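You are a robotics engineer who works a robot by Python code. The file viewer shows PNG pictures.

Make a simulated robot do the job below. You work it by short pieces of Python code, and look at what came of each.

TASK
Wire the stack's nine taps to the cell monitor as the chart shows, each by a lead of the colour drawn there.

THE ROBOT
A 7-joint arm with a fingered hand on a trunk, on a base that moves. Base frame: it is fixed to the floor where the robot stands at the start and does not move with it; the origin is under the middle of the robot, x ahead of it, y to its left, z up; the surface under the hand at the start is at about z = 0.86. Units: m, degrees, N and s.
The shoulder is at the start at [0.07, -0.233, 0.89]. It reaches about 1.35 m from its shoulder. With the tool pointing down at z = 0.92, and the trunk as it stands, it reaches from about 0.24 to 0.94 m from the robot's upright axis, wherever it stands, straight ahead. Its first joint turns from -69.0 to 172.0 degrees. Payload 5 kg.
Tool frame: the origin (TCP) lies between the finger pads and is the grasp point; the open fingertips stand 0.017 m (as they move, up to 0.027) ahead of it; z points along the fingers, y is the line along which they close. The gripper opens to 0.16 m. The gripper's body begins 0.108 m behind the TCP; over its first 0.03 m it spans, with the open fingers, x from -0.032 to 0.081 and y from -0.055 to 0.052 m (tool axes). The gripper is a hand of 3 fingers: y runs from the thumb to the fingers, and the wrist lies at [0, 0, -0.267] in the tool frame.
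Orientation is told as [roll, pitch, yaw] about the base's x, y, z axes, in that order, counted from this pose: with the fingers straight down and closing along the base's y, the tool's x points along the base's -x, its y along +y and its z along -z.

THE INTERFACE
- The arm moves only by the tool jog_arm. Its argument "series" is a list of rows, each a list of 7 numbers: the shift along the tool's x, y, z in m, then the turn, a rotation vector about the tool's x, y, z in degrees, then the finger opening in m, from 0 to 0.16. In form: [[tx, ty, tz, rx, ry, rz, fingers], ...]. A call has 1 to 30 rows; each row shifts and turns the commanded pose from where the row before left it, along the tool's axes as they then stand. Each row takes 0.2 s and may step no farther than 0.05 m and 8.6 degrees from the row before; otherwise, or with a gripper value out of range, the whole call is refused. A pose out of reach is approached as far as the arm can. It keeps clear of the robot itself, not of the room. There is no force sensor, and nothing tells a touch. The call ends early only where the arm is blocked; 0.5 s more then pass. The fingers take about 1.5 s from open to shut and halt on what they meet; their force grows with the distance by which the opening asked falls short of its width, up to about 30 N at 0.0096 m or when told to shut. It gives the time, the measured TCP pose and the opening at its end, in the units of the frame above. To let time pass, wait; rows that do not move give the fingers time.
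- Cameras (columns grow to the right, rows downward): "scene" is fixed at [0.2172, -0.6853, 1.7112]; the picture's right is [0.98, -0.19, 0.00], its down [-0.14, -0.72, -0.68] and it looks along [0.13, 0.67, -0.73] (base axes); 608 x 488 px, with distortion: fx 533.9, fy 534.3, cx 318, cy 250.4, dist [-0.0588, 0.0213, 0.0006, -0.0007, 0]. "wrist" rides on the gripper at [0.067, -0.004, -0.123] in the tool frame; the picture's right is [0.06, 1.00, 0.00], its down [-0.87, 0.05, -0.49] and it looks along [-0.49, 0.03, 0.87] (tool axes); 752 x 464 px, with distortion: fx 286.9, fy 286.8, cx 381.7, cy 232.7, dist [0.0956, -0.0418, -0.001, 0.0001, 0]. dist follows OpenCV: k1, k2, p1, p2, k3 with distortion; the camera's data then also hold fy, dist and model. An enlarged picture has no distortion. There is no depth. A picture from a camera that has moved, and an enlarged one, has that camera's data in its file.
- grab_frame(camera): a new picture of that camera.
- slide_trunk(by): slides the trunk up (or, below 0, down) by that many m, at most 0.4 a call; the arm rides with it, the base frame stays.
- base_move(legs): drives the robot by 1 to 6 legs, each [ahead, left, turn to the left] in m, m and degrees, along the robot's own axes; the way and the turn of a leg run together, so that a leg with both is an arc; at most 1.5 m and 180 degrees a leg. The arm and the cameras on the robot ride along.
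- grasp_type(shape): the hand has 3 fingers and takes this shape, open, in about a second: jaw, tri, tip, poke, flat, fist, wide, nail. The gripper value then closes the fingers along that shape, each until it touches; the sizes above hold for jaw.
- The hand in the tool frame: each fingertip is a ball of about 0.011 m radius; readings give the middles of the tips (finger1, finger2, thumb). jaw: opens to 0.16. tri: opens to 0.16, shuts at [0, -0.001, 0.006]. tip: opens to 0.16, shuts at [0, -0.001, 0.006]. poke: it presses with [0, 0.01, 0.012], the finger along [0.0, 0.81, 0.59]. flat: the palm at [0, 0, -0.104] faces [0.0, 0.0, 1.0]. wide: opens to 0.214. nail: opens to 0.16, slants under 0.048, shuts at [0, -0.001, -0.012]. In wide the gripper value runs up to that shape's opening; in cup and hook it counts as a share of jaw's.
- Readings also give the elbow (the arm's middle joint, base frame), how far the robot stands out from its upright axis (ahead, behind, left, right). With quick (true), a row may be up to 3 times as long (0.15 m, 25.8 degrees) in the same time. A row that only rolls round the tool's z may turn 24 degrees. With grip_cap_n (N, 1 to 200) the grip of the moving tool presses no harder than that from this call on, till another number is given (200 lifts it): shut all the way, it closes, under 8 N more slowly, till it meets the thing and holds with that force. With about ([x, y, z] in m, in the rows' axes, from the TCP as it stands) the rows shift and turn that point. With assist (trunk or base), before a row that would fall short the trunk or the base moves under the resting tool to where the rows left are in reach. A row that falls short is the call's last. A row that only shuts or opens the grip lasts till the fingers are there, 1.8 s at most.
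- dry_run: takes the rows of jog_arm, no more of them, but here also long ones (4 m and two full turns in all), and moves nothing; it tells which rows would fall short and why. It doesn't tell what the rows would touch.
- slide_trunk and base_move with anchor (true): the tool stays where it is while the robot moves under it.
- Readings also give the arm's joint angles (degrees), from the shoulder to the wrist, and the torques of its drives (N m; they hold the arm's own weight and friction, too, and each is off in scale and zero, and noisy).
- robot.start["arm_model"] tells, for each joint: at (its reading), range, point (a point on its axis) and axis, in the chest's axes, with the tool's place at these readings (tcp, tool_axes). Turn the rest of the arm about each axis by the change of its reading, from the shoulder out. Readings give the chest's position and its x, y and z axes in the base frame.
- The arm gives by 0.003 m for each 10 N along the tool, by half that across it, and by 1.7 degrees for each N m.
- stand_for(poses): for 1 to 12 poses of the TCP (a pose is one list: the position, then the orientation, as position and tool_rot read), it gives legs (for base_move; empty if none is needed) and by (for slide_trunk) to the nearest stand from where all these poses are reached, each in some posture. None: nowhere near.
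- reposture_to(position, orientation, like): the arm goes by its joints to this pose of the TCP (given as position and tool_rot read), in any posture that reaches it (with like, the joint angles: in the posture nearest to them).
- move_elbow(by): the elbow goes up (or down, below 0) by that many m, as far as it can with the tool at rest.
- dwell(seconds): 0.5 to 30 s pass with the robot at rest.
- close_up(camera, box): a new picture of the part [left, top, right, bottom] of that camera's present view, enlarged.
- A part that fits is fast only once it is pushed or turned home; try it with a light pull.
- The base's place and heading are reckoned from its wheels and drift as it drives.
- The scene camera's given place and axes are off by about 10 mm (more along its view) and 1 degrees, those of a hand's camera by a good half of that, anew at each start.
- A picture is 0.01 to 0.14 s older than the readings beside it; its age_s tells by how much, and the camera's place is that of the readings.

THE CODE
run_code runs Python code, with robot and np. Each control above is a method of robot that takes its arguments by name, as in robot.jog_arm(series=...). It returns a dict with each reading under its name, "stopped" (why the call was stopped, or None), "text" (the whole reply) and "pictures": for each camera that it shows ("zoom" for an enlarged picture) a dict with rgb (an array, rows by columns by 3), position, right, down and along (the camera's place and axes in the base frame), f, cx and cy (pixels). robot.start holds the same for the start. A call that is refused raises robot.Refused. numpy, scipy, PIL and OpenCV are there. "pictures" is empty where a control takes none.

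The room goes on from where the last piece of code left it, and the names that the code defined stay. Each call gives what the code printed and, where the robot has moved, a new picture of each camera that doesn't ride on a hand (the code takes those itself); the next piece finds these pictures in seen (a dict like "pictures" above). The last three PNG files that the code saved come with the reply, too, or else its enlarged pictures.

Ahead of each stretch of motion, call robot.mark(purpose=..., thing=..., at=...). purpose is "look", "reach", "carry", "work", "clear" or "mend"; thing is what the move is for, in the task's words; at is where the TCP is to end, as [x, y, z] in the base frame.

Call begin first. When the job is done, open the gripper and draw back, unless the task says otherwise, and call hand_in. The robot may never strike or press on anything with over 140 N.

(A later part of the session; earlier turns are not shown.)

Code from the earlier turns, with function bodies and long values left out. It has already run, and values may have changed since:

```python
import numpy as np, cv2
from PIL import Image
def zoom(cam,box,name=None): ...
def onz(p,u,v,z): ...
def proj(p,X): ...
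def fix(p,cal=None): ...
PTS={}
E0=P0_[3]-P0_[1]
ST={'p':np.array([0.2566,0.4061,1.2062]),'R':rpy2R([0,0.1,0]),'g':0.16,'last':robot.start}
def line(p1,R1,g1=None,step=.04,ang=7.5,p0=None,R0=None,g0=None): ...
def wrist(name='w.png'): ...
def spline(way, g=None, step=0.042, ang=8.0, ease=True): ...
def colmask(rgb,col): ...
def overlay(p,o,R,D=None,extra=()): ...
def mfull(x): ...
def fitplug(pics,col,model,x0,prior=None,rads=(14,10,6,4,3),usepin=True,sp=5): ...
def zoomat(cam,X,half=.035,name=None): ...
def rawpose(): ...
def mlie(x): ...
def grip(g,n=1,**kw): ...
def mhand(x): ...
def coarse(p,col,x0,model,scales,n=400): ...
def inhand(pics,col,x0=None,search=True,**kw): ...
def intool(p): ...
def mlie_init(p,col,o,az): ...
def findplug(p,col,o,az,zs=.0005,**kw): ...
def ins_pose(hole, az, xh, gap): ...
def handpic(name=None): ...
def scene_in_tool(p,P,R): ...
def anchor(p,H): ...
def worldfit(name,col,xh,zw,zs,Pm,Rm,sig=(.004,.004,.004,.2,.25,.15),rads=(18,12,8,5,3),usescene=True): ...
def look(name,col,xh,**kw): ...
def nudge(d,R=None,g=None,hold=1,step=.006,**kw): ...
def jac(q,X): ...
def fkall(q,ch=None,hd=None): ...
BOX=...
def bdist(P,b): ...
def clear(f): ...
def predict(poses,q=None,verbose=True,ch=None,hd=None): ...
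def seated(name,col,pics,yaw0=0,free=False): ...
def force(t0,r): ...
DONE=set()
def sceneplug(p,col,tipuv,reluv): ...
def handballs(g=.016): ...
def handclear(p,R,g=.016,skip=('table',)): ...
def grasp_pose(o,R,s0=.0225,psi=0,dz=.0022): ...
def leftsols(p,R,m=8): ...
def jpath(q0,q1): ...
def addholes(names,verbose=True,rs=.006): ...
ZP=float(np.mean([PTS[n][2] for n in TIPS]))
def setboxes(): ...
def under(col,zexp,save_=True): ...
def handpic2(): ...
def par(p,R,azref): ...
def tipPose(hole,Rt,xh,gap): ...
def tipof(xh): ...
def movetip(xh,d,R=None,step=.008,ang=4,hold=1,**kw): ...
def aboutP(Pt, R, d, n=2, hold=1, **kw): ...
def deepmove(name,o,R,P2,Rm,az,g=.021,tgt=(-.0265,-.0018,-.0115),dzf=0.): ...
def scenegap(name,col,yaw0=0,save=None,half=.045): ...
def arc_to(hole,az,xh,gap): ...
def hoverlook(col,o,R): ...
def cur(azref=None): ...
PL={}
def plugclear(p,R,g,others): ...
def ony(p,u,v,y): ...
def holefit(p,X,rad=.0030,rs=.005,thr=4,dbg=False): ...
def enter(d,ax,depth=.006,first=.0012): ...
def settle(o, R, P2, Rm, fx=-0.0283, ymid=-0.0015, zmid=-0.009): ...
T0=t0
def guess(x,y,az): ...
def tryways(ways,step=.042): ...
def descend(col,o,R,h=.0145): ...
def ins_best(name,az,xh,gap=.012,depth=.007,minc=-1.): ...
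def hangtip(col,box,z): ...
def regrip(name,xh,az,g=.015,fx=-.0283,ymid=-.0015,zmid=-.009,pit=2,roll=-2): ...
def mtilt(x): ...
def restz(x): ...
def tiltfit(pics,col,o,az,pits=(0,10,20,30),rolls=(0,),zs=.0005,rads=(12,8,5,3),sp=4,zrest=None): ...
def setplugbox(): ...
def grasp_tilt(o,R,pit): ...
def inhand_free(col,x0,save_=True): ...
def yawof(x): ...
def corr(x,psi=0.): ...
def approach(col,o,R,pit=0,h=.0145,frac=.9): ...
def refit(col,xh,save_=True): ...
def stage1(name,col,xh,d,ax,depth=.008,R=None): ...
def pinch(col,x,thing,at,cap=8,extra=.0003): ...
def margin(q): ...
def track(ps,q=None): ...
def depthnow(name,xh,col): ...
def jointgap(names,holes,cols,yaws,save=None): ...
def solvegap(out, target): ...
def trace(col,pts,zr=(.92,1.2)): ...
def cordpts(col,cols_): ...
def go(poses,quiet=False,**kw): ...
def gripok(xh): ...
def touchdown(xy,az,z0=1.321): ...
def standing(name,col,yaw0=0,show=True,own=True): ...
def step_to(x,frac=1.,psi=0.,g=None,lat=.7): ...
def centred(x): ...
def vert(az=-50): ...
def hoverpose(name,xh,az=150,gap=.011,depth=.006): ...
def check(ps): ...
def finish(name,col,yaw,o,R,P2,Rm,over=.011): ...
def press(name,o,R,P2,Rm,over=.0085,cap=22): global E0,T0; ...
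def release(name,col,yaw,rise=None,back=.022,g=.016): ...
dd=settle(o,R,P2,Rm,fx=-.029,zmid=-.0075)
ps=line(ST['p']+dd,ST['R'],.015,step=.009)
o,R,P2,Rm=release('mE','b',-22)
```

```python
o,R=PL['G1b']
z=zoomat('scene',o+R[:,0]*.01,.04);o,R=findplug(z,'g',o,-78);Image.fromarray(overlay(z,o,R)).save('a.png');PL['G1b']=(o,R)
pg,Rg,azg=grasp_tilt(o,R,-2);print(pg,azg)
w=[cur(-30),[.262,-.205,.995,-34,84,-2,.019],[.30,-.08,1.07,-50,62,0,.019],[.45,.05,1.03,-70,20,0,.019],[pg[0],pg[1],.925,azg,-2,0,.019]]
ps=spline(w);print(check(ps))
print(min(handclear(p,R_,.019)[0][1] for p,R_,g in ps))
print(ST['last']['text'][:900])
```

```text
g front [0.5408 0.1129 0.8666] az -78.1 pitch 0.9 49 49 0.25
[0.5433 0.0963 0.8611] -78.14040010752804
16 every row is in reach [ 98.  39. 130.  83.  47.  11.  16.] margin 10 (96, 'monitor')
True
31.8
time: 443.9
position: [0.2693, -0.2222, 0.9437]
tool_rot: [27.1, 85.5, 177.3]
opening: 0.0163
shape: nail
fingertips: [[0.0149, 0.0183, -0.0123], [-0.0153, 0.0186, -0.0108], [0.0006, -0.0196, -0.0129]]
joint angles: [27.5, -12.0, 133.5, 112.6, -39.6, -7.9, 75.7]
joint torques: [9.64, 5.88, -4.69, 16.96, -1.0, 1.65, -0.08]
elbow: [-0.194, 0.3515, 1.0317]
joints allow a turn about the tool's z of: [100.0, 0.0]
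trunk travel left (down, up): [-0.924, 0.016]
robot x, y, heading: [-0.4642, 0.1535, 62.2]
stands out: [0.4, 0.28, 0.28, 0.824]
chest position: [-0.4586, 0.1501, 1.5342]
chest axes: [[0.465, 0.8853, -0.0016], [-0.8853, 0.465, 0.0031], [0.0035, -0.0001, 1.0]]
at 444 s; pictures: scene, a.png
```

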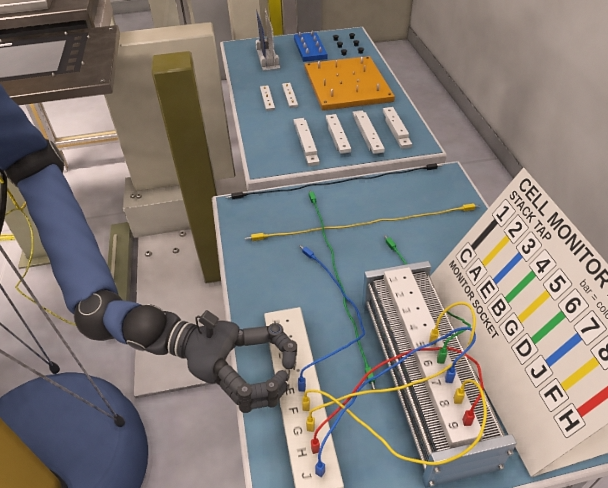

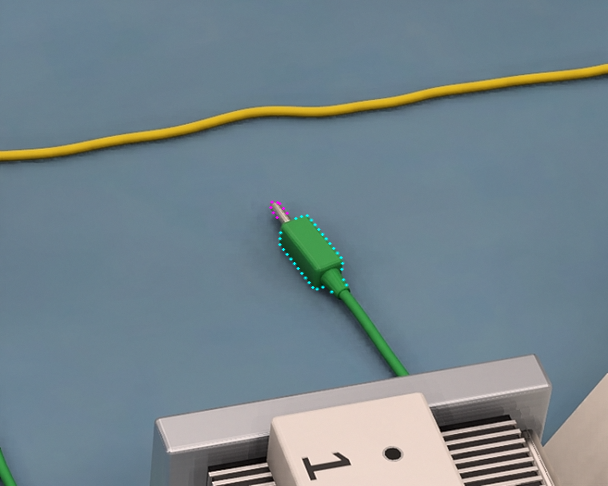

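```python
robot.mark(purpose="reach",thing="free plug of the green lead from tap 6",at=[float(v) for v in pg])
r=go(ps)
o,R=hoverlook('g',o,R)
x=approach('g',o,R,-2)
print(centred(x))
if centred(x): xh=pinch('g',x,"green lead's plug to monitor socket D",PTS['mD']+[0,0,.025])
```

```text
t 447.6 pos [0.5412 0.0941 0.9234] err mm [-2.1 -2.2 -1.6] rot err [-0.2 -0.1  0.1] open 0.0177 stopped None
  q [84.3, 30.9, 117.3, 81.8, 66.5, -2.8, 26.8] elbow [0.2722, 0.3653, 1.4708] trunk [-0.924, 0.016] tips [[0.015, 0.0193, -0.0129], [-0.0142, 0.0197, -0.0106], [-0.0005, -0.0212, -0.0129]]
g front [0.5405 0.1135 0.8668] az -77.7 pitch 0.8 124 110 0.52
g in hand [-16.8   0.4   8.3] [-1.   1.7  0. ] 143 134 0.39
corr [ 0.2  1.4 13.3] -0.0
g in hand [-14.8   0.6  -2.7] [-1.9  1.8  0.2] 150 139 0.4
corr [2.2 1.7 2.3] 0.1 None
True
t 452.9 pos [0.5435 0.0956 0.8871] err mm [-0.7 -1.3  0.6] rot err [-0.1 -0.1  0.1] open 0.0067 stopped None
  q [81.3, 31.5, 120.2, 78.6, 64.9, -3.6, 28.3] elbow [0.2683, 0.356, 1.4454] trunk [-0.924, 0.016] tips [[0.0159, 0.0145, -0.0117], [-0.015, 0.0141, -0.0123], [0.0003, -0.0146, -0.014]]
g in hand [-17.3  -2.3  -5.6] [3.8 0.8 5.5] tip [-32.8  -3.8  -5.5] 107 90 0.31
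at 453 s; pictures: scene, a.png
```

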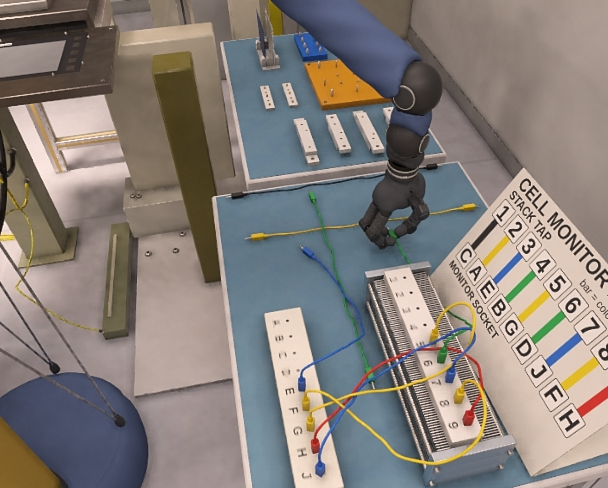

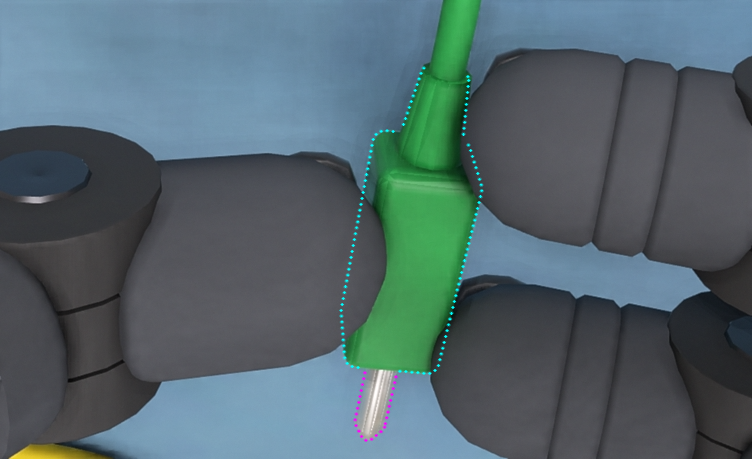

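```python
ph,Rh,e=hoverpose('mD',xh);print(e)
c=cur(-78)
w=[c,[.545,.07,.98,-78,6,0,0],[.54,-.02,1.15,-74,32,0,0],[.525,-.16,1.27,-62,58,0,0],[.46,-.29,1.26,-48,76,0,0],[.35,-.29,1.15,-36,84,0,0],[.288,-.21,1.03,-30,e[4],e[5],0],e[:6]+[0]]
ps=spline(w);print(check(ps))
print([ (i,np.round(p,3).tolist()) for i,(p,_,_) in enumerate(ps)])
print(min(handclear(p,R_,.007)[0][1] for p,R_,g in ps))
```

```text
tilt 0.2 pitch 0.5 roll -5.5 [('monitor', -0.8), ('mE', 7.8), ('mF', 36.1)]
[0.28632937086542826, -0.1948051960067704, 0.9502303112307582, -30.0, 89.5, -5.5, 0.0]
26 every row is in reach [ 28. -14. 130. 112. -36.  -2.  70.] margin 9 (52, 'table')
True
[(0, [0.545, 0.087, 0.926]), (1, [0.545, 0.075, 0.965]), (2, [0.545, 0.061, 1.003]), (3, [0.544, 0.045, 1.04]), (4, [0.543, 0.027, 1.077]), (5, [0.542, 0.007, 1.112]), (6, [0.54, -0.016, 1.145]), (7, [0.539, -0.041, 1.177]), (8, [0.536, -0.067, 1.209]), (9, [0.534, -0.095, 1.238]), (10, [0.53, -0.128, 1.261]), (11, [0.524, -0.167, 1.27]), (12, [0.513, -0.206, 1.269]), (13, [0.498, -0.244, 1.267]), (14, [0.478, -0.278, 1.264]), (15, [0.444, -0.29, 1.252]), (16, [0.413, -0.29, 1.226]), (17, [0.386, -0.29, 1.196]), (18, [0.36, -0.29, 1.164]), (19, [0.337, -0.285, 1.132]), (20, [0.317, -0.265, 1.103]), (21, [0.301, -0.24, 1.076]), (22, [0.29, -0.216, 1.045]), (23, [0.287, -0.204, 1.006]), (24, [0.286, -0.196, 0.966]), (25, [0.286, -0.195, 0.95])]
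10.2
at 453 s; pictures: scene
```

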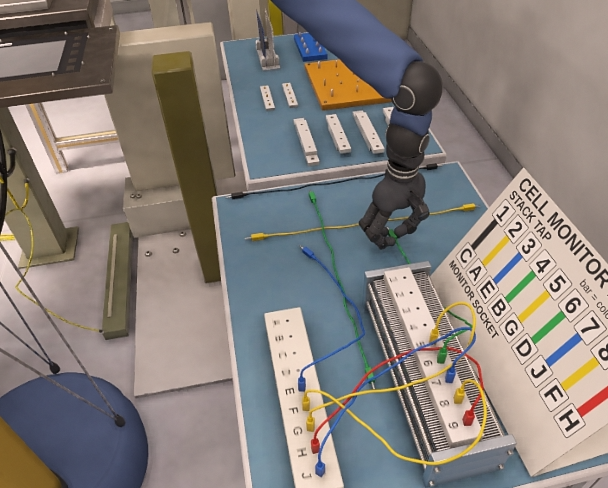

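```python
robot.mark(purpose="carry",thing="green lead's plug to monitor socket D",at=[float(v) for v in ph])
r=go(ps[:16]);z=zoom('scene',[300,180,560,389],'a.png');handpic('b.png');
```

```text
t 457.2 pos [ 0.443  -0.291   1.2508] err mm [-1.  -1.  -1.6] rot err [ 0.2 -0.2 -0.2] open 0.0068 stopped None
  q [47.3, 13.6, 104.8, 125.1, 8.8, -42.8, 36.0] elbow [0.1062, 0.371, 1.1618] trunk [-0.924, 0.016] tips [[0.0159, 0.0145, -0.0117], [-0.0148, 0.0128, -0.0122], [0.0003, -0.0146, -0.014]]
at 457 s; pictures: scene, a.png, b.png
```

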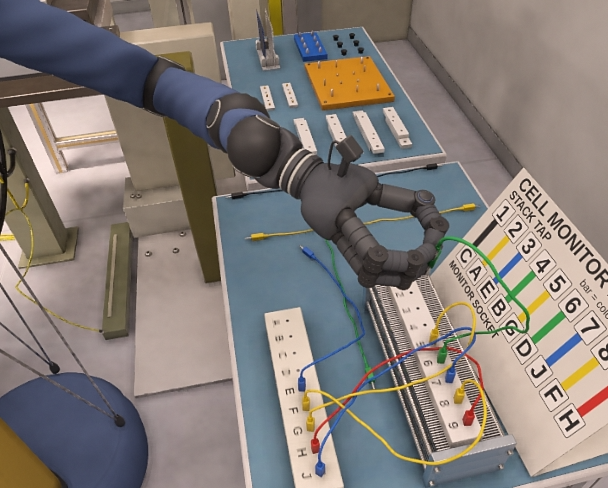

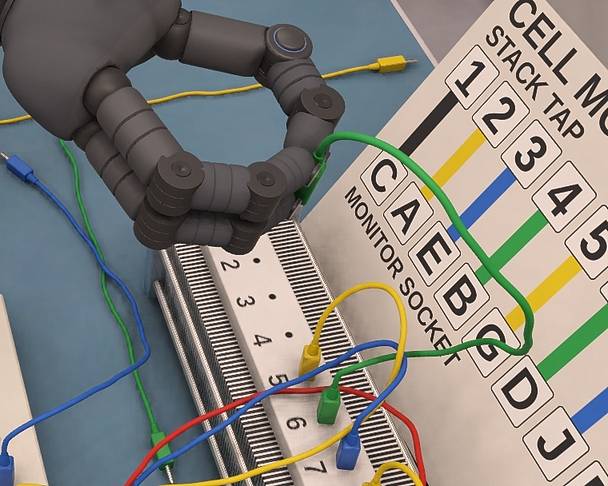

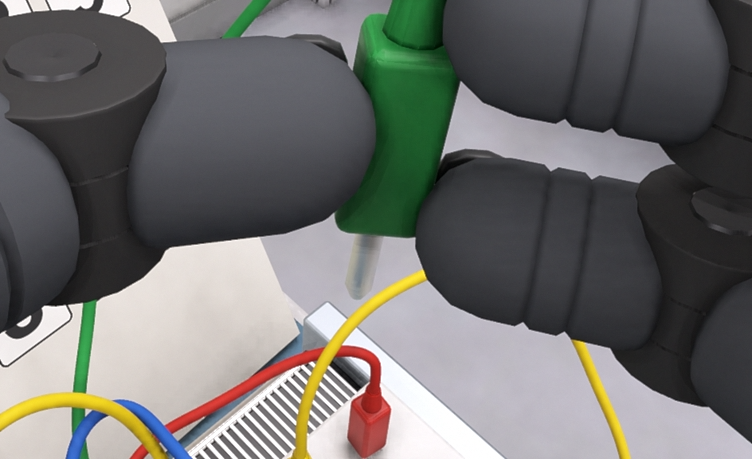

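```python
zt=handpic2();best=None
for dx in (0,.003,.006):
  for dz in (-.008,-.0055,-.002):
    for dr in (0,.3):
        x0=xh.copy();x0[0]+=dx;x0[2]=dz;x0[3]+=dr
        try: x,info=fitplug([zt],'g',mhand,x0,prior=lambda x:(x-x0)/np.array([.005,.004,.003,.25,.15,.15]))
        except Exception as ex: continue
        print(np.round(x[:3]*1000,1),np.round(np.degrees(x[3:]),1),info['n'],info['inl'],info['med'])
        if best is None or info['inl']-5*info['med']>best[1]['inl']-5*best[1]['med']: best=(x,info)
x,info=best;print('best',np.round(x[:3]*1000,1),np.round(np.degrees(x[3:]),1));Image.fromarray(overlay(zt,*mhand(x))).save('a.png')
```

```text
[-17.   -2.5  -5.5] [3.7 1.  5.6] 104 91 0.27
[-17.9  -2.5  -5.2] [ 6.3 -4.5  6.7] 108 89 0.41
[-17.1  -2.5  -5.4] [3.9 0.9 5.6] 105 92 0.29
[-18.   -2.5  -5.1] [ 6.4 -4.5  6.7] 107 89 0.39
[-17.3  -2.4  -5.2] [4.  0.8 5.6] 104 91 0.31
[-17.3  -2.4  -5.2] [4.2 0.8 5.7] 104 89 0.27
[-17.   -2.5  -5.6] [3.6 1.  5.6] 106 94 0.26
[-17.   -2.5  -5.5] [3.8 1.  5.6] 104 91 0.24
[-17.1  -2.5  -5.4] [3.9 1.  5.6] 105 93 0.25
[-17.1  -2.5  -5.4] [3.9 0.9 5.6] 106 94 0.31
[-17.   -1.9  -1.9] [7.8 0.5 5.8] 75 65 0.21
[-17.6  -1.6   0.5] [14.  -6.8  8. ] 76 69 0.26
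[-16.1  -2.5  -6.4] [3.1 0.7 5.8] 95 92 0.3
[-16.5  -2.5  -6.1] [3.1 1.  5.7] 106 98 0.24
[-15.9  -2.2  -4.6] [2.8 5.4 4.9] 78 74 0.26
[-16.6  -2.1  -3.5] [5.7 1.4 5.7] 72 67 0.21
[-16.   -1.5  -0.2] [6.7 8.3 4.1] 65 57 0.27
[-13.   -1.7  -2.2] [13.6  2.1  4.9] 45 40 0.33
best [-16.5  -2.5  -6.1] [3.1 1.  5.7]
at 457 s; pictures: a.png
```

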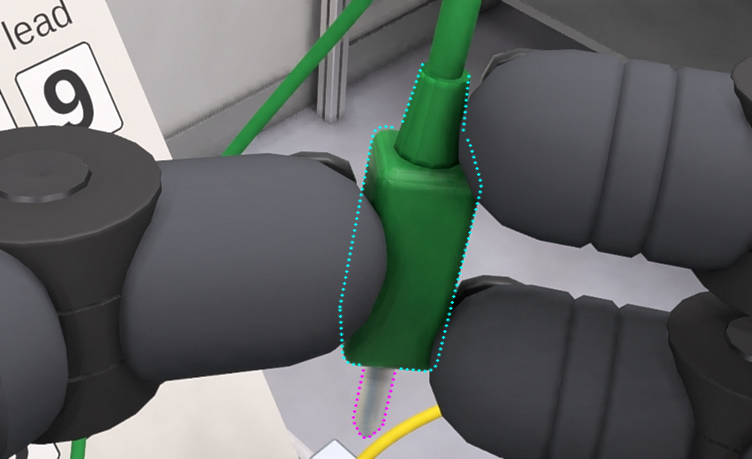

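```python
r=go(ps[16:]+[ps[-1]])
xh,d,ax=look('mD','g',xh,sig=(.001,.001,.001,.1,.05,.1))
```

```text
t 460.3 pos [ 0.2852 -0.1943  0.9485] err mm [-1.1  0.5 -1.7] rot err [ 0.2 -0.3 -0.2] open 0.0065 stopped None
  q [30.6, -11.6, 133.9, 111.3, -40.6, -3.5, 68.7] elbow [-0.1791, 0.3751, 1.0441] trunk [-0.924, 0.016] tips [[0.0156, 0.0129, -0.0123], [-0.0148, 0.0128, -0.0122], [0.0003, -0.0146, -0.014]]
hand [-17.9  -3.   -5. ] [ 3.8 -0.3  7.7] (wrist only [-17.6  -3.   -5.2] [ 3.5 -0.2  7.7] ) 106 101 0.27 anchor [-0.  -1.3  0.8] sd [0.1 0.  0.2]
tip-hole mm [0.6 2.4 9.5] front-hole [ 0.5  1.7 25. ] lean deg [-0.4 -2.6] tcp [ 0.2859 -0.1964  0.9488]
at 460 s; pictures: scene, a.png, b.png
```

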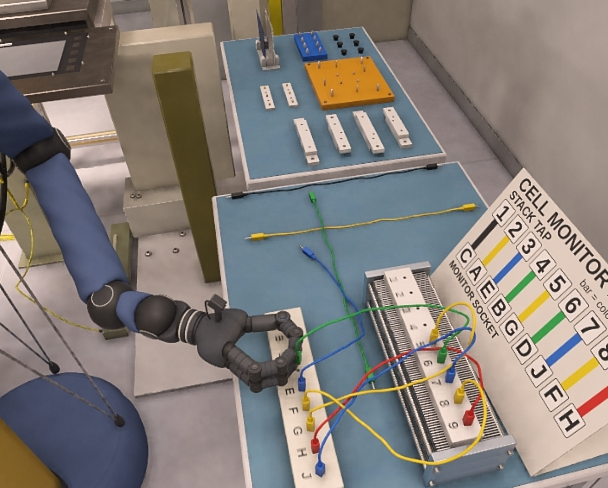

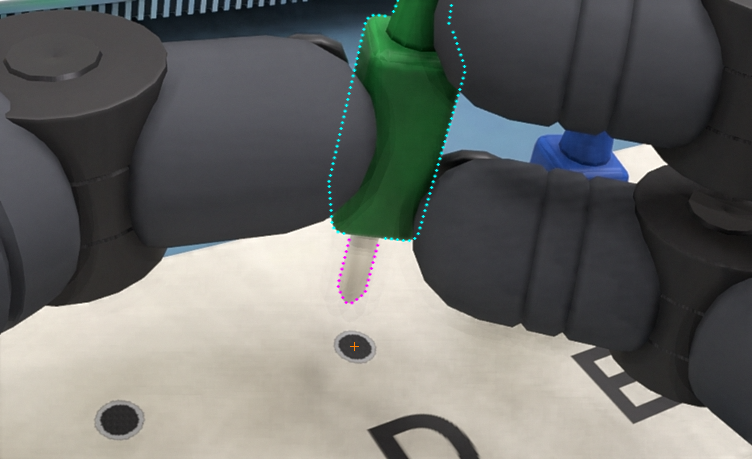

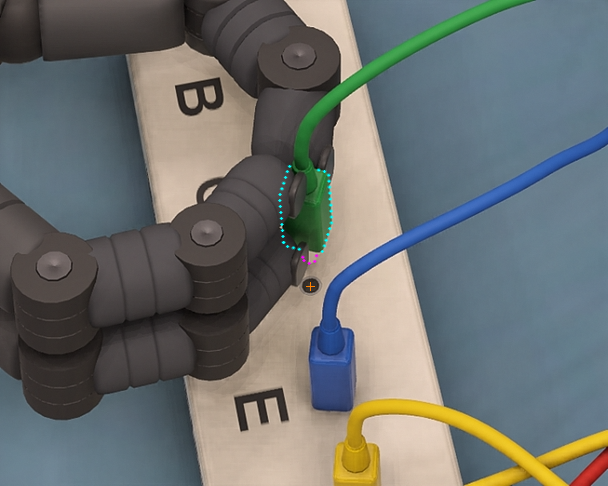

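```python
xh2,d,ax,d2=stage1('mD','g',xh,d,ax,depth=.008)
```

```text
hand [-18.3  -2.9  -4.4] [ 4.3 -0.4  7.8] (wrist only [-17.9  -3.   -4.9] [ 3.9 -0.6  7.8] ) 101 94 0.35 anchor [-0.1 -1.8  1.1] sd [0.1 0.1 0.2]
tip-hole mm [ 0.3 -0.9  1.9] front-hole [ 0.2 -1.7 17.4] lean deg [-0.3 -2.7] tcp [ 0.2852 -0.1994  0.9417]
t 461.8 pos [ 0.2849 -0.196   0.9338] err mm [-0.5  0.   0.1] rot err [-0.  -0.2 -0.2] open 0.0064 stopped None
  q [29.9, -11.6, 133.9, 109.3, -40.5, -2.0, 68.0] elbow [-0.1822, 0.3733, 1.0371] trunk [-0.924, 0.016] tips [[0.0156, 0.0129, -0.0123], [-0.0148, 0.0128, -0.0122], [0.0003, -0.0146, -0.014]]
  force on hand N [-1.7  0.8  4.6]
hand [-17.9  -2.7  -4.4] [ 4.5 -0.5  7.5] tip-hole [ 0.   0.4 -6.1] lean [-0.1 -2.4] anchor [ 0.4 -2.   1.1] 52 48
at 462 s; pictures: scene, b.png, a.png
```

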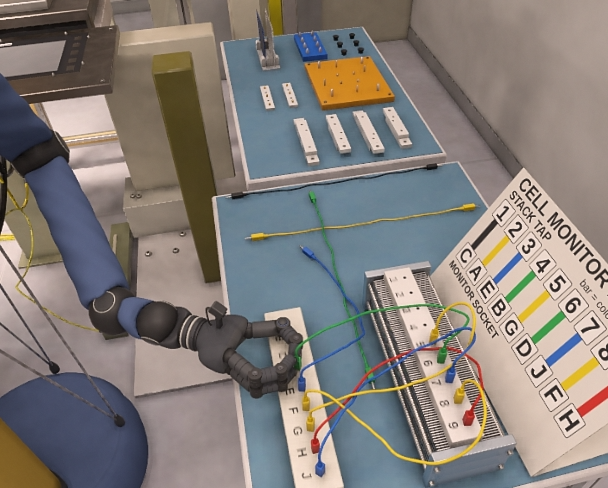

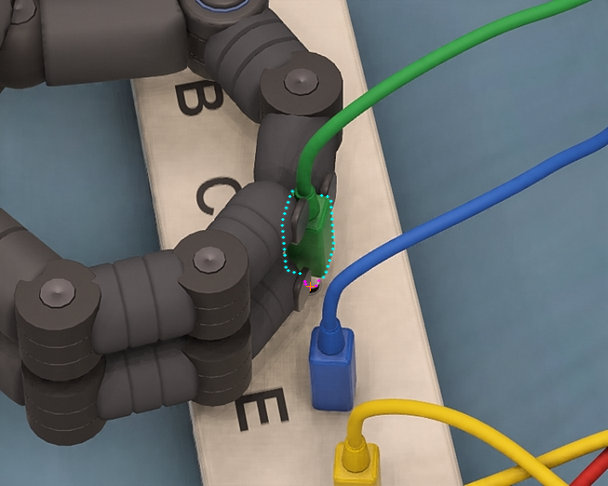

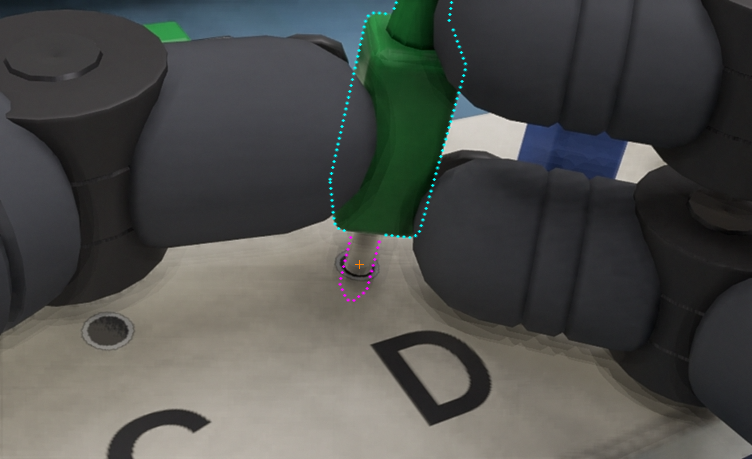

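```python
r=go(regrip('mD',xh2,150,fx=-.029,ymid=-.0007,zmid=-.008,pit=4,roll=-2))
o,R,P2,Rm=standing('mD','g',-22)
```

```text
move [ 3.8 -2.3 10.5] [('mE', 4.9), ('monitor', 12.7)]
t 463.1 pos [ 0.2866 -0.1988  0.9437] err mm [-2.7 -0.5 -0.5] rot err [-0.  -0.4  0.1] open 0.0139 stopped None
  q [31.1, -10.8, 134.3, 112.2, -40.4, -8.1, 72.2] elbow [-0.1701, 0.3773, 1.0415] trunk [-0.924, 0.016] tips [[0.0148, 0.0168, -0.012], [-0.0149, 0.0185, -0.0126], [-0.0003, -0.0181, -0.0135]]
mD gap mm 8.91 yaw -26 tilt [0.8 3.1] off [ 0.07 -0.05] 128 108 0.36 sd 0.16
anchors [[1.2, -2.1, 1.4], [0.7, -1.6, 1.4]] plug in tool [-28.9  -3.1  -5.7] [4.2 0.7 1. ] tcp [ 0.2877 -0.2002  0.9432]
at 463 s; pictures: scene, a.png, b.png
```

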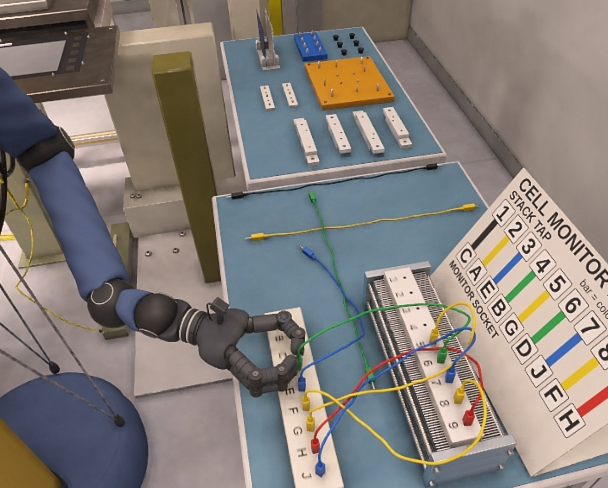

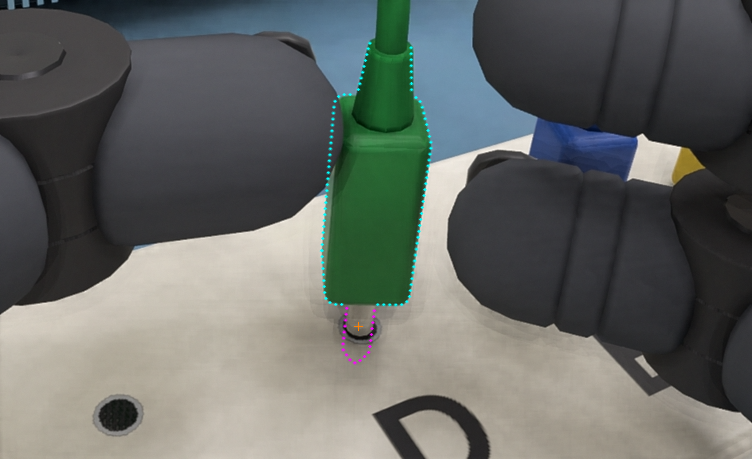

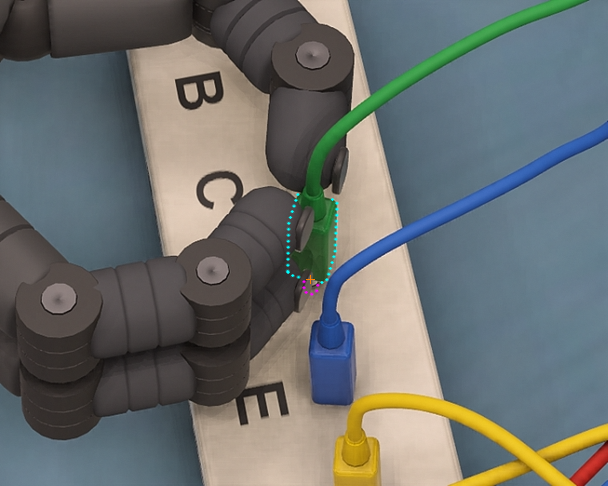

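```python
print(finish('mD','g',-24,o,R,P2,Rm,over=.011))
```

```text
t 466.8 pos [ 0.2914 -0.1988  0.9335] err mm [ 0.5 -0.5  9.3] rot err [-0.3 -0.6  0. ] open 0.0018 stopped None
  q [30.5, -10.5, 133.9, 110.3, -39.9, -6.9, 71.2] elbow [-0.1687, 0.3709, 1.0427] trunk [-0.924, 0.016] tips [[0.0149, 0.0071, -0.0129], [-0.0147, 0.0131, -0.0119], [0.0002, -0.015, -0.0128]]
  force on hand N [-4.5  2.8 25.9]
gap 8.9 travel [-1.2  0.8 -9.2] yield 10.7
mD gap mm 0.7 yaw -21 tilt [0.3 1.5] off [ 0.04 -0.03] 77 68 0.3 sd 0.27
anchors [[0.2, -1.8, 0.6]] plug in tool [-27.8  -2.   -8.9] [8.4 2.1 1.4] tcp [ 0.2904 -0.2005  0.9338]
  force on hand N [-3.4  3.5 34.1]
extra [-0.1109 -0.3906 -1.5699]
mD gap mm 0.5 yaw -22 tilt [0.1 0.8] off [0.15 0.04] 78 69 0.37 sd 0.26
anchors [[0.6, -1.7, 0.9]] plug in tool [-26.8  -2.2  -9.4] [8.3 2.8 1.5] tcp [ 0.2907 -0.2009  0.9325]
rise 13.6
  force on hand N [-0.9  1.9  4. ]
mD gap mm 0.24 yaw -22 tilt [1.  0.7] off [ 0.14 -0.02] 138 123 0.3 sd 0.16
anchors [[0.7, -0.6, 0.8]] plug in tool [-33.6  -3.   13.3] [8.1 3.  2.2] tcp [ 0.2713 -0.1906  0.9406]
True
at 469 s; pictures: scene, c.png, a.png, b.png
```

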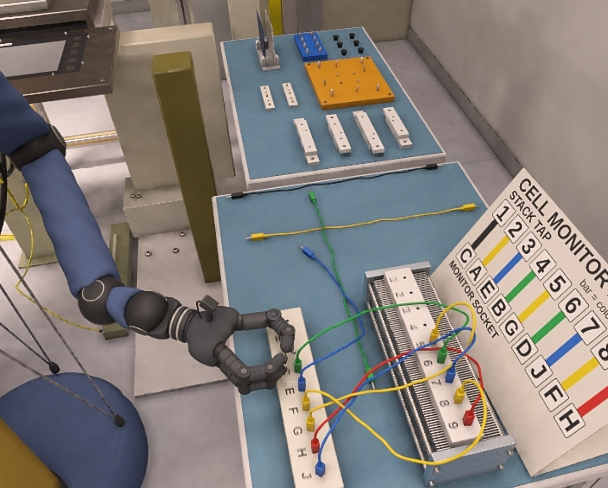

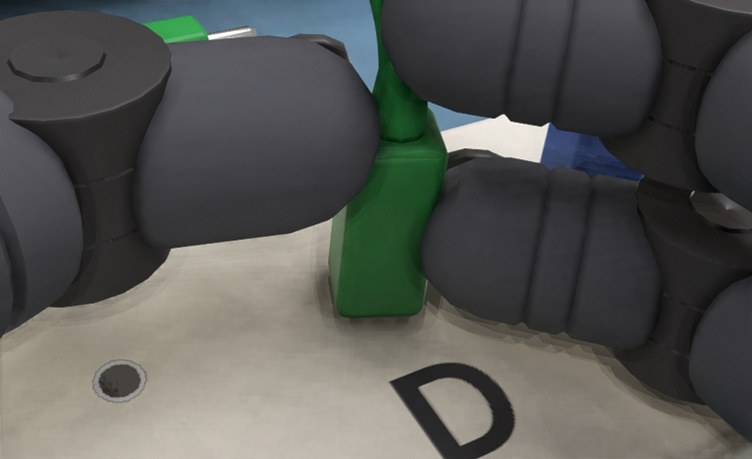

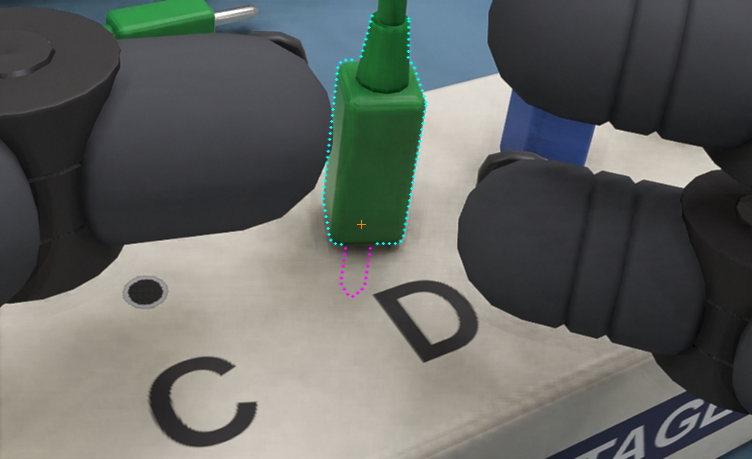

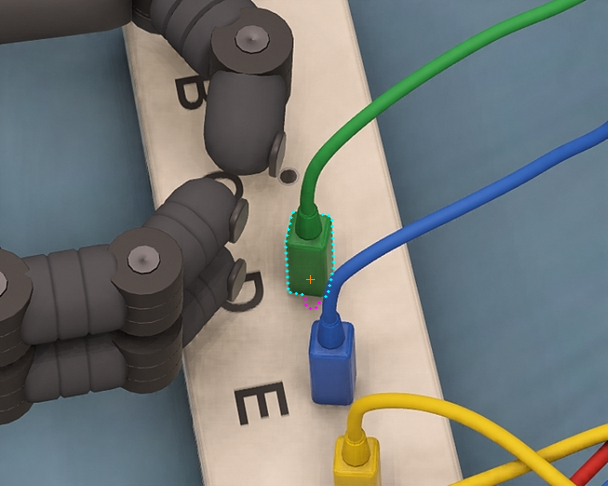

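```python
z1=fix(zoom('scene',[280,250,520,443],'a.png'));pw=wrist('b.png')
z=zoomat('scene',[.406,.30,ZP],.04,'c.png')
print(proj(z,[.406,.323,ZP]),proj(z,[.406,.27,ZP]))
```

```text
[[294.6312 212.89  ]] [[320.9484 295.0748]]
at 469 s; pictures: a.png, b.png, c.png
```

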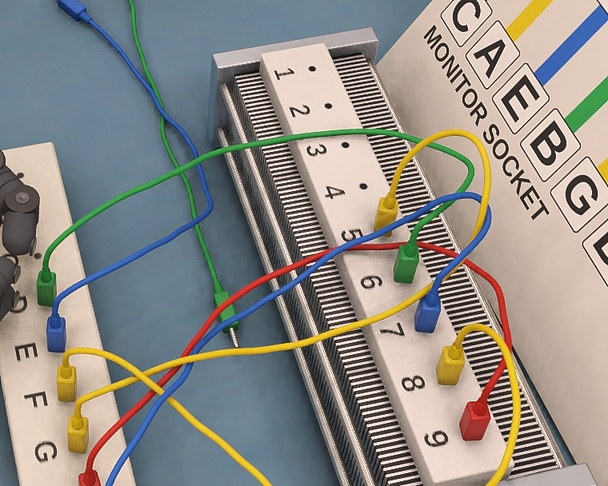

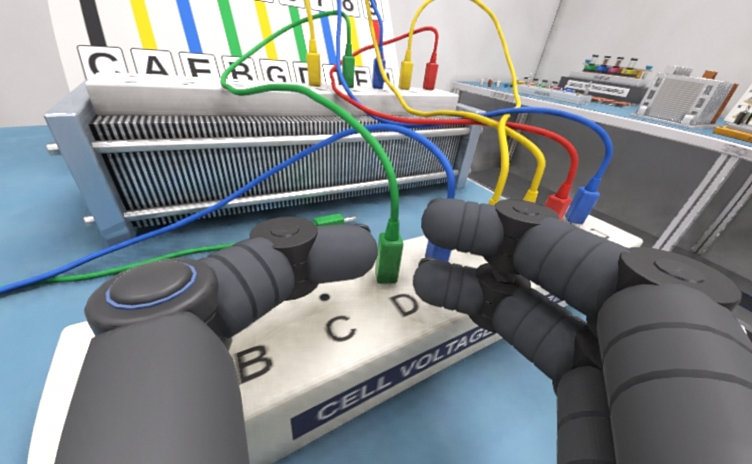

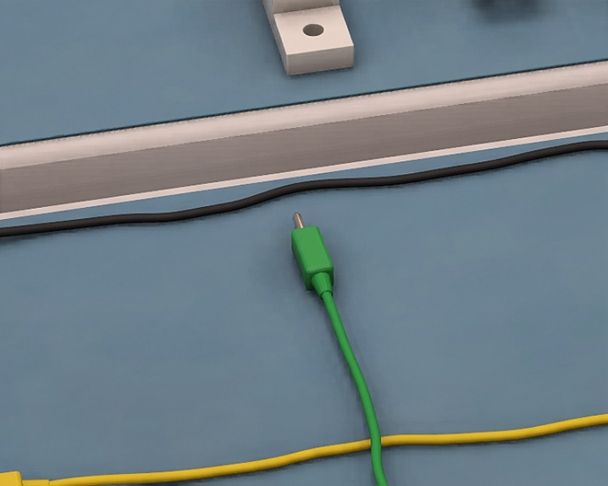

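```python
def cordheight(zs,zw,col,cols,rows,zr=(.86,1.1)):
    Ms=colmask(zs['rgb'],col);Mw=cv2.GaussianBlur(colmask(zw['rgb'],col),(0,0),1.)
    for u in cols:
        m=Ms[rows[0]:rows[1],u]
        if m.max()<.5: continue
        v0=np.argmax(m);sl=slice(max(0,v0-6),v0+7);v=(m[sl]*np.arange(len(m))[sl]).sum()/m[sl].sum()+rows[0]
        zz=np.arange(*zr,.0005);P=np.array([onz(zs,u,v,z) for z in zz]);U=proj(zw,P)
        val=cv2.remap(Mw,U[:,0].astype(np.float32)[None],U[:,1].astype(np.float32)[None],cv2.INTER_LINEAR)[0]
        pk=[i for i in range(1,len(zz)-1) if val[i]>.35 and val[i]>=val[i-1] and val[i]>val[i+1]]
        print(u,round(v),[np.round(P[i],3).tolist() for i in pk])
zw=fix(zoom('wrist',[190,0,430,148],'b.png'))
cordheight(z1,zw,'g',range(160,470,20),(120,195))
z2=zoomat('scene',PTS['s3'],.045,'a.png')
```

```text
160 124 [[0.371, -0.147, 1.015]]
180 169 [[0.382, -0.164, 0.986], [0.376, -0.182, 1.01], [0.374, -0.19, 1.021]]
200 159 [[0.398, -0.156, 0.981], [0.389, -0.184, 1.02]]
220 150 [[0.414, -0.149, 0.977], [0.406, -0.172, 1.009], [0.402, -0.183, 1.025]]
240 146 [[0.429, -0.147, 0.975], [0.421, -0.168, 1.004]]
260 143 [[0.444, -0.147, 0.974], [0.436, -0.165, 0.999]]
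280 139 [[0.458, -0.146, 0.973], [0.452, -0.161, 0.994]]
300 136 [[0.473, -0.146, 0.972], [0.469, -0.154, 0.984], [0.467, -0.158, 0.989], [0.466, -0.161, 0.993]]
320 134 [[0.487, -0.147, 0.973], [0.486, -0.149, 0.976], [0.482, -0.157, 0.986], [0.48, -0.162, 0.993]]
340 132 [[0.498, -0.154, 0.98], [0.497, -0.156, 0.983], [0.493, -0.164, 0.994]]
360 131 [[0.513, -0.155, 0.978], [0.512, -0.157, 0.982], [0.507, -0.165, 0.993]]
380 131 [[0.53, -0.151, 0.969], [0.53, -0.153, 0.971], [0.526, -0.158, 0.978], [0.526, -0.159, 0.98], [0.521, -0.167, 0.991]]
400 135 [[0.546, -0.152, 0.961], [0.536, -0.169, 0.984], [0.535, -0.171, 0.987]]
420 140 [[0.56, -0.156, 0.957], [0.545, -0.18, 0.99]]
440 147 [[0.573, -0.163, 0.952], [0.551, -0.195, 1.0]]
460 157 [[0.585, -0.172, 0.95], [0.557, -0.211, 1.009], [0.547, -0.226, 1.03]]
at 469 s; pictures: b.png, a.png
```

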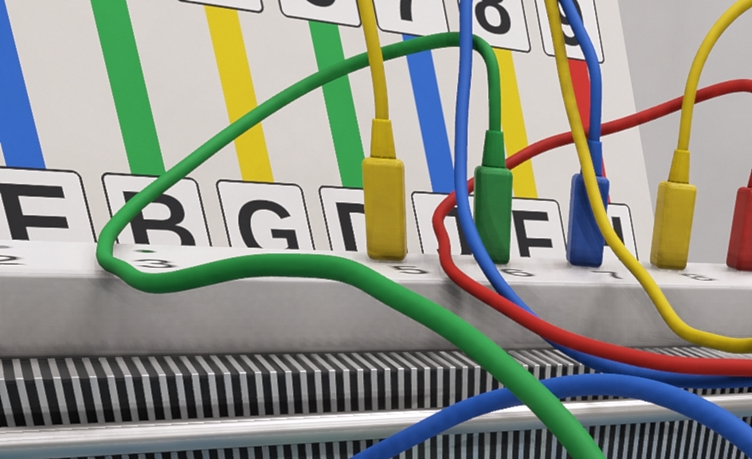

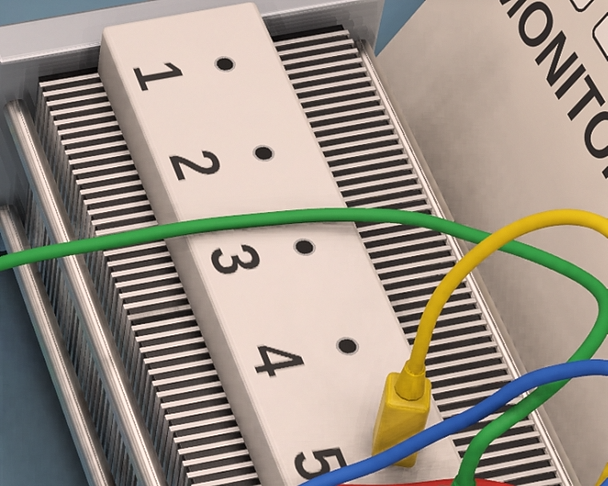

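```python
z=zoomat('scene',[.406,.30,ZP],.04)
o,R=sceneplug(z,'g',(297,213),(327,293));Image.fromarray(overlay(z,o,R)).save('a.png');PL['G2n']=(o,R)
pg,Rg,azg=grasp_tilt(o,R,-2);print(pg,azg)
w=[cur(-30),[.262,-.17,.995,-35,84,-2,.019],[.29,-.03,1.08,-55,62,0,.019],[.375,.18,1.05,-80,20,0,.019],[pg[0],pg[1],.925,azg,-2,0,.019]]
ps=spline(w);print(check(ps))
print(min(handclear(p,R_,.019)[0][1] for p,R_,g in ps),BOX)
zw=fix(zoom('wrist',[0,90,380,324],'b.png'))
zs=fix(zoom('scene',[290,240,400,328],'c.png'))
def cordheight2(zs,zw,col,rows,cols,zr=(.855,1.1)):
    Ms=colmask(zs['rgb'],col);Mw=cv2.GaussianBlur(colmask(zw['rgb'],col),(0,0),1.)
    for v in rows:
        m=Ms[v,cols[0]:cols[1]]
        if m.max()<.5: continue
        u0=np.argmax(m);sl=slice(max(0,u0-9),u0+10);u=(m[sl]*np.arange(len(m))[sl]).sum()/m[sl].sum()+cols[0]
        zz=np.arange(*zr,.0005);P=np.array([onz(zs,u,v,z) for z in zz]);U=proj(zw,P)
        val=cv2.remap(Mw,U[:,0].astype(np.float32)[None],U[:,1].astype(np.float32)[None],cv2.INTER_LINEAR)[0]
        pk=[i for i in range(1,len(zz)-1) if val[i]>.35 and val[i]>=val[i-1] and val[i]>val[i+1]]
        print(round(u),v,[np.round(P[i],3).tolist() for i in pk][:3])
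cordheight2(z1,zw,'b',range(20,225,15),(70,230))
```

```text
g front [0.4067 0.307  0.8666] az -88.3 pitch 0.8 60 60 0.24
[0.4062 0.2902 0.8611] -88.31238915806182
17 every row is in reach [102.  20. 137. 101.  40.   2.  34.] margin 9 (94, 'monitor')
True
30.2 {'table': ([0.165, -0.46, 0], [0.82, 0.365, 0.863]), 'monitor': (array([ 0.2425, -0.4   ,  0.8606]), array([ 0.3125, -0.061 ,  0.9056])), 'stack': (array([ 0.44  , -0.423 ,  0.8606]), array([ 0.566 , -0.037 ,  0.9566])), 'strip': (array([ 0.468 , -0.4   ,  0.9006]), array([ 0.52  , -0.061 ,  0.9706])), 'side': ([0.25, 0.4, 0], [0.9, 1.3, 0.9]), 'panel': ([-0.7, 0.72, 0.85], [-0.04, 1.2, 1.15]), 'post': ([0.02, 0.74, 0], [0.16, 0.92, 1.05]), 'cam': ([0.14, -0.76, 1.63], [0.3, -0.61, 1.8]), 'mplugs': (array([ 0.2735, -0.3825,  0.9057]), array([ 0.2897, -0.1864,  0.9458])), 'splugs': (array([ 0.4937, -0.3826,  0.9705]), array([ 0.5099, -0.2226,  1.0105]))}
81 20 []
105 35 []
119 50 []
130 65 []
142 80 []
152 95 [[0.405, 0.001, 0.864]]
160 110 [[0.407, -0.018, 0.866]]
175 125 [[0.415, -0.037, 0.869]]
187 140 [[0.419, -0.057, 0.872]]
195 155 [[0.42, -0.076, 0.878]]
200 170 [[0.418, -0.095, 0.884]]
204 185 [[0.416, -0.115, 0.891], [0.415, -0.117, 0.894]]
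209 200 [[0.414, -0.137, 0.902], [0.413, -0.139, 0.906], [0.412, -0.141, 0.908]]
203 215 [[0.4, -0.166, 0.928], [0.399, -0.168, 0.931]]
at 469 s; pictures: scene, a.png, b.png, c.png
```

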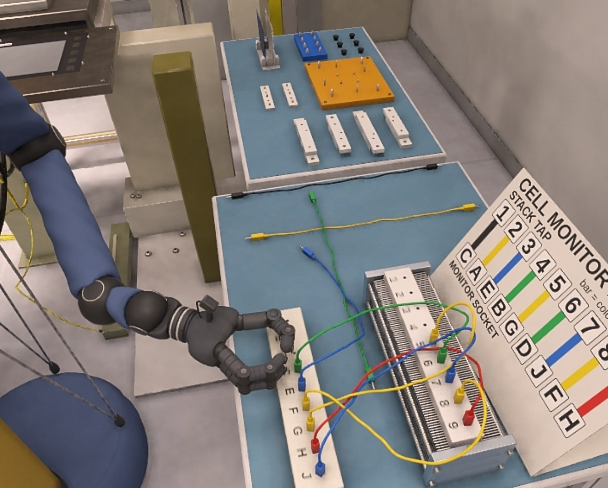

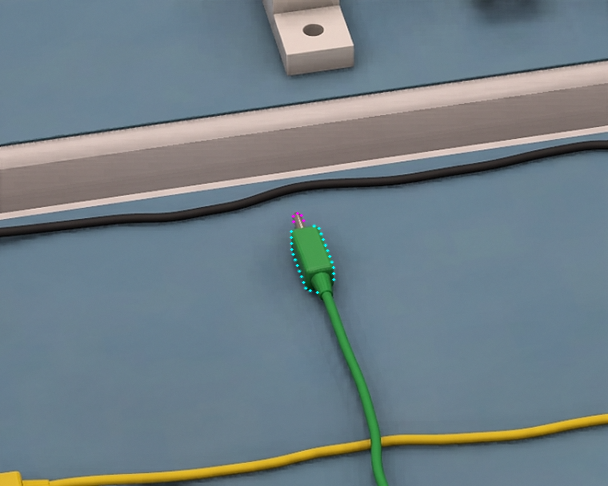

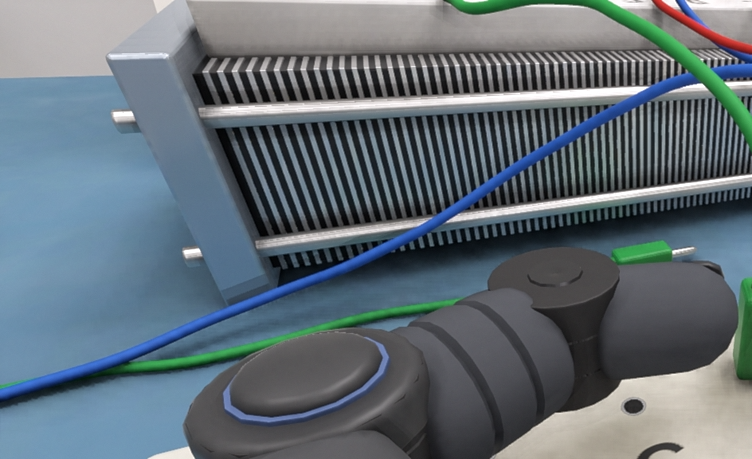

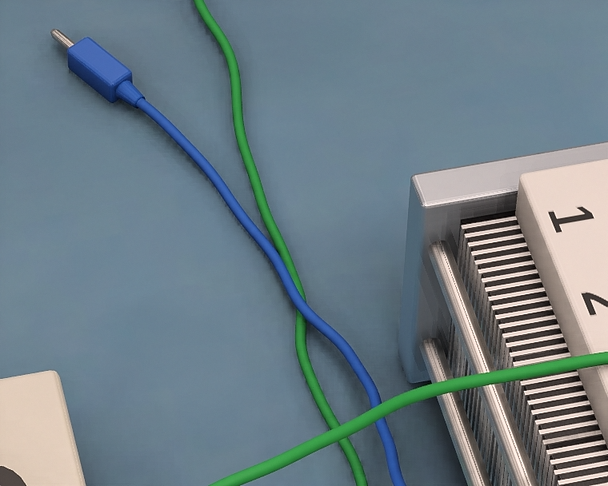

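```python
robot.mark(purpose="reach",thing="plug of the second green lead",at=[float(v) for v in pg])
r=go(ps)
o,R=hoverlook('g',o,R)
x=approach('g',o,R,-2)
print(centred(x))
if centred(x): xh=pinch('g',x,"second green lead's plug to tap 4",PTS['s4']+[0,0,.025])
```

```text
t 473.4 pos [0.405  0.2907 0.924 ] err mm [-1.2  0.5 -1. ] rot err [ 0.  -0.1  0.2] open 0.0179 stopped None
  q [86.9, 8.0, 119.0, 99.4, 63.4, -9.2, 44.0] elbow [0.129, 0.5394, 1.4898] trunk [-0.924, 0.016] tips [[0.0154, 0.0199, -0.0126], [-0.0145, 0.0197, -0.0117], [0.0002, -0.021, -0.0126]]
g front [0.4061 0.3074 0.8667] az -88.1 pitch 0.6 126 114 0.47
g in hand [-20.    0.4  10.4] [-1.3  2.4  0.1] 140 128 0.36
corr [-3.   1.4 15.4] 0.1
g in hand [-17.4   0.   -2.9] [-1.5  1.7  0.2] 145 132 0.35
corr [-0.4  1.1  2.1] 0.2 None
True
t 478.7 pos [0.4038 0.292  0.8882] err mm [-1.9 -0.5  2.6] rot err [ 0.  -0.2 -0. ] open 0.0067 stopped None
  q [84.2, 8.4, 120.9, 96.7, 61.8, -10.8, 46.0] elbow [0.1294, 0.5369, 1.4615] trunk [-0.928, 0.012] tips [[0.0151, 0.014, -0.0112], [-0.0144, 0.0136, -0.0119], [-0.0001, -0.0163, -0.0137]]
g in hand [-16.8  -2.3  -5.8] [1.7 1.  4.3] tip [-32.3  -3.5  -5.5] 112 93 0.37
at 479 s; pictures: scene, a.png
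```

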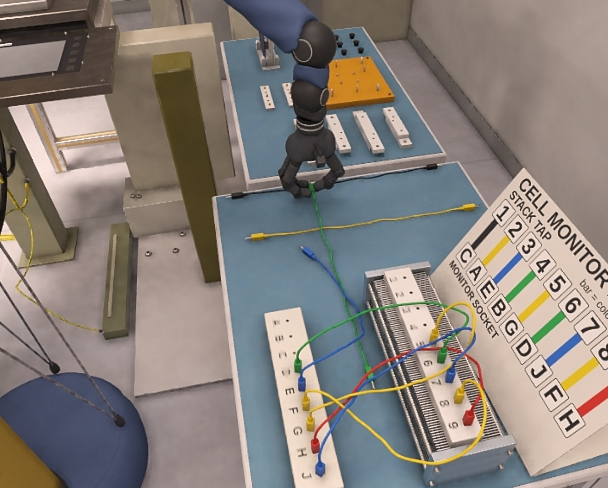

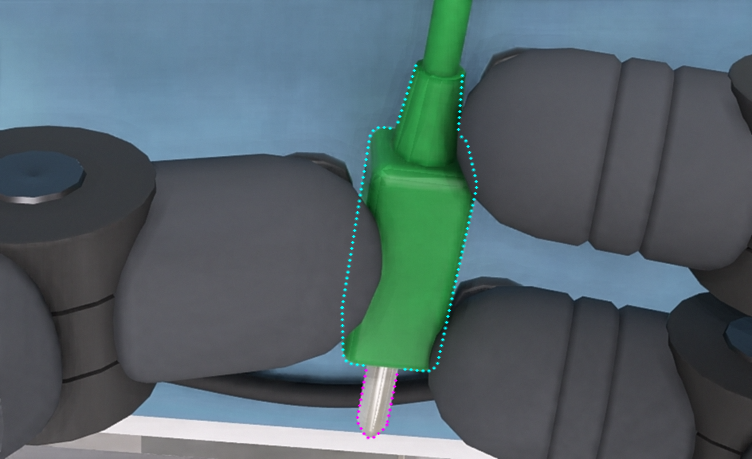

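```python
c=cur(-88)
w=[c,[.42,.245,1.0,-88,0,0,0],[.47,.16,1.13,-90,0,0,0],[.51,.10,1.22,-92,0,0,0]]
ps=spline(w);ok=check(ps)
if ok:
    r=go(ps);z=zoom('scene',[270,210,470,370],'a.png');wrist('b.png')
```

```text
11 every row is in reach [109.  23.  98.  99.  72.  15.  31.] margin 12 (163, 'table')
t 482.0 pos [0.5093 0.0981 1.2176] err mm [-0.7 -1.9 -2.4] rot err [0.  0.1 0.2] open 0.0065 stopped None
  q [107.4, 23.0, 96.1, 98.9, 74.5, 13.5, 31.2] elbow [0.2229, 0.4138, 1.6851] trunk [-0.928, 0.012] tips [[0.0154, 0.013, -0.0121], [-0.0144, 0.0136, -0.0119], [-0.0001, -0.0163, -0.0137]]
at 482 s; pictures: scene, a.png, b.png
```

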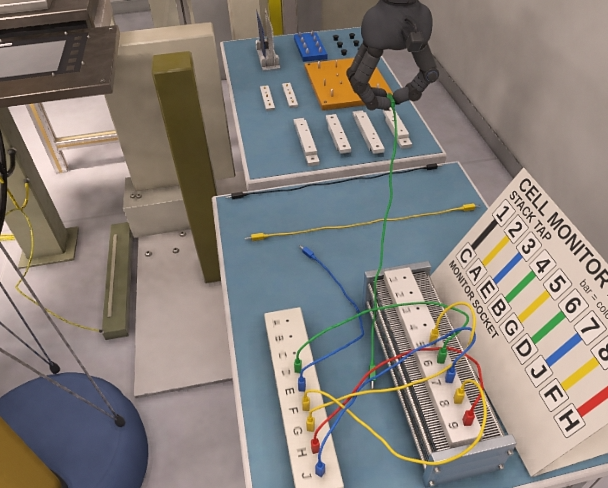

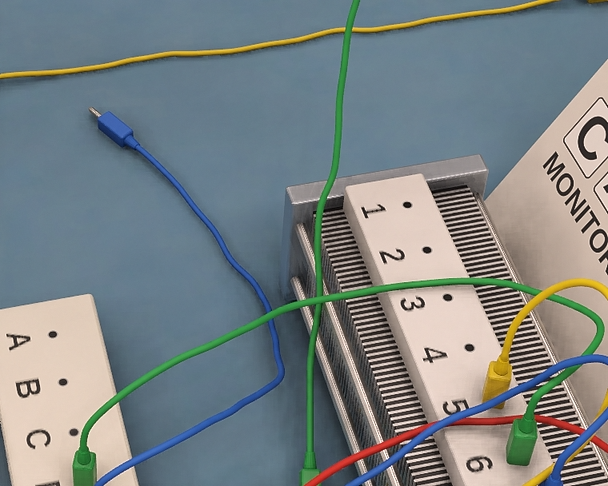

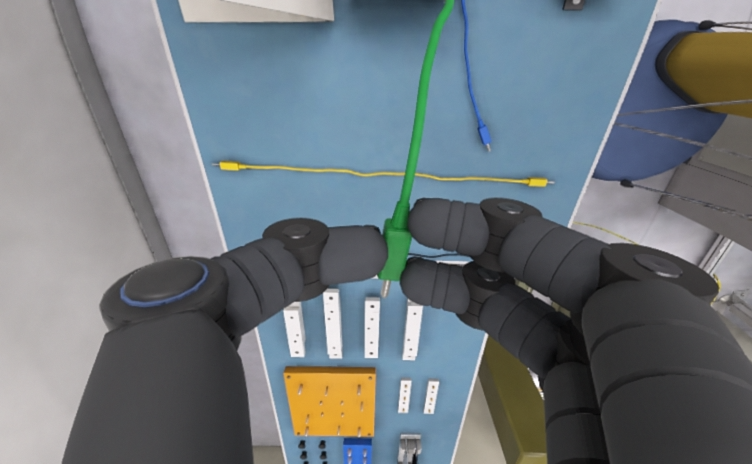

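```python
w=[cur(-92),[.475,.105,1.29,-90,0,0,0],[.45,.13,1.355,-88,0,0,0],[.46,.17,1.395,-84,0,0,0],[.52,.19,1.40,-78,0,0,0]]
ps=spline(w,step=.03);ok=check(ps)
if ok:
    r=go(ps);z=zoom('scene',[270,190,470,350],'a.png');handpic('b.png')
```

```text
10 every row is in reach [122.  15.  92.  94.  76.  30.  28.] margin 8 (324, 'chart')
t 484.5 pos [0.5191 0.1872 1.4004] err mm [-0.9 -2.8  0.4] rot err [ 0.1  0.1 -0.2] open 0.0065 stopped None
  q [128.4, 14.9, 97.3, 95.9, 67.2, 34.5, 24.9] elbow [0.1336, 0.3945, 1.8628] trunk [-0.928, 0.012] tips [[0.0154, 0.013, -0.0121], [-0.0153, 0.0119, -0.0122], [-0.0001, -0.0163, -0.0137]]
at 485 s; pictures: scene, a.png, b.png
```

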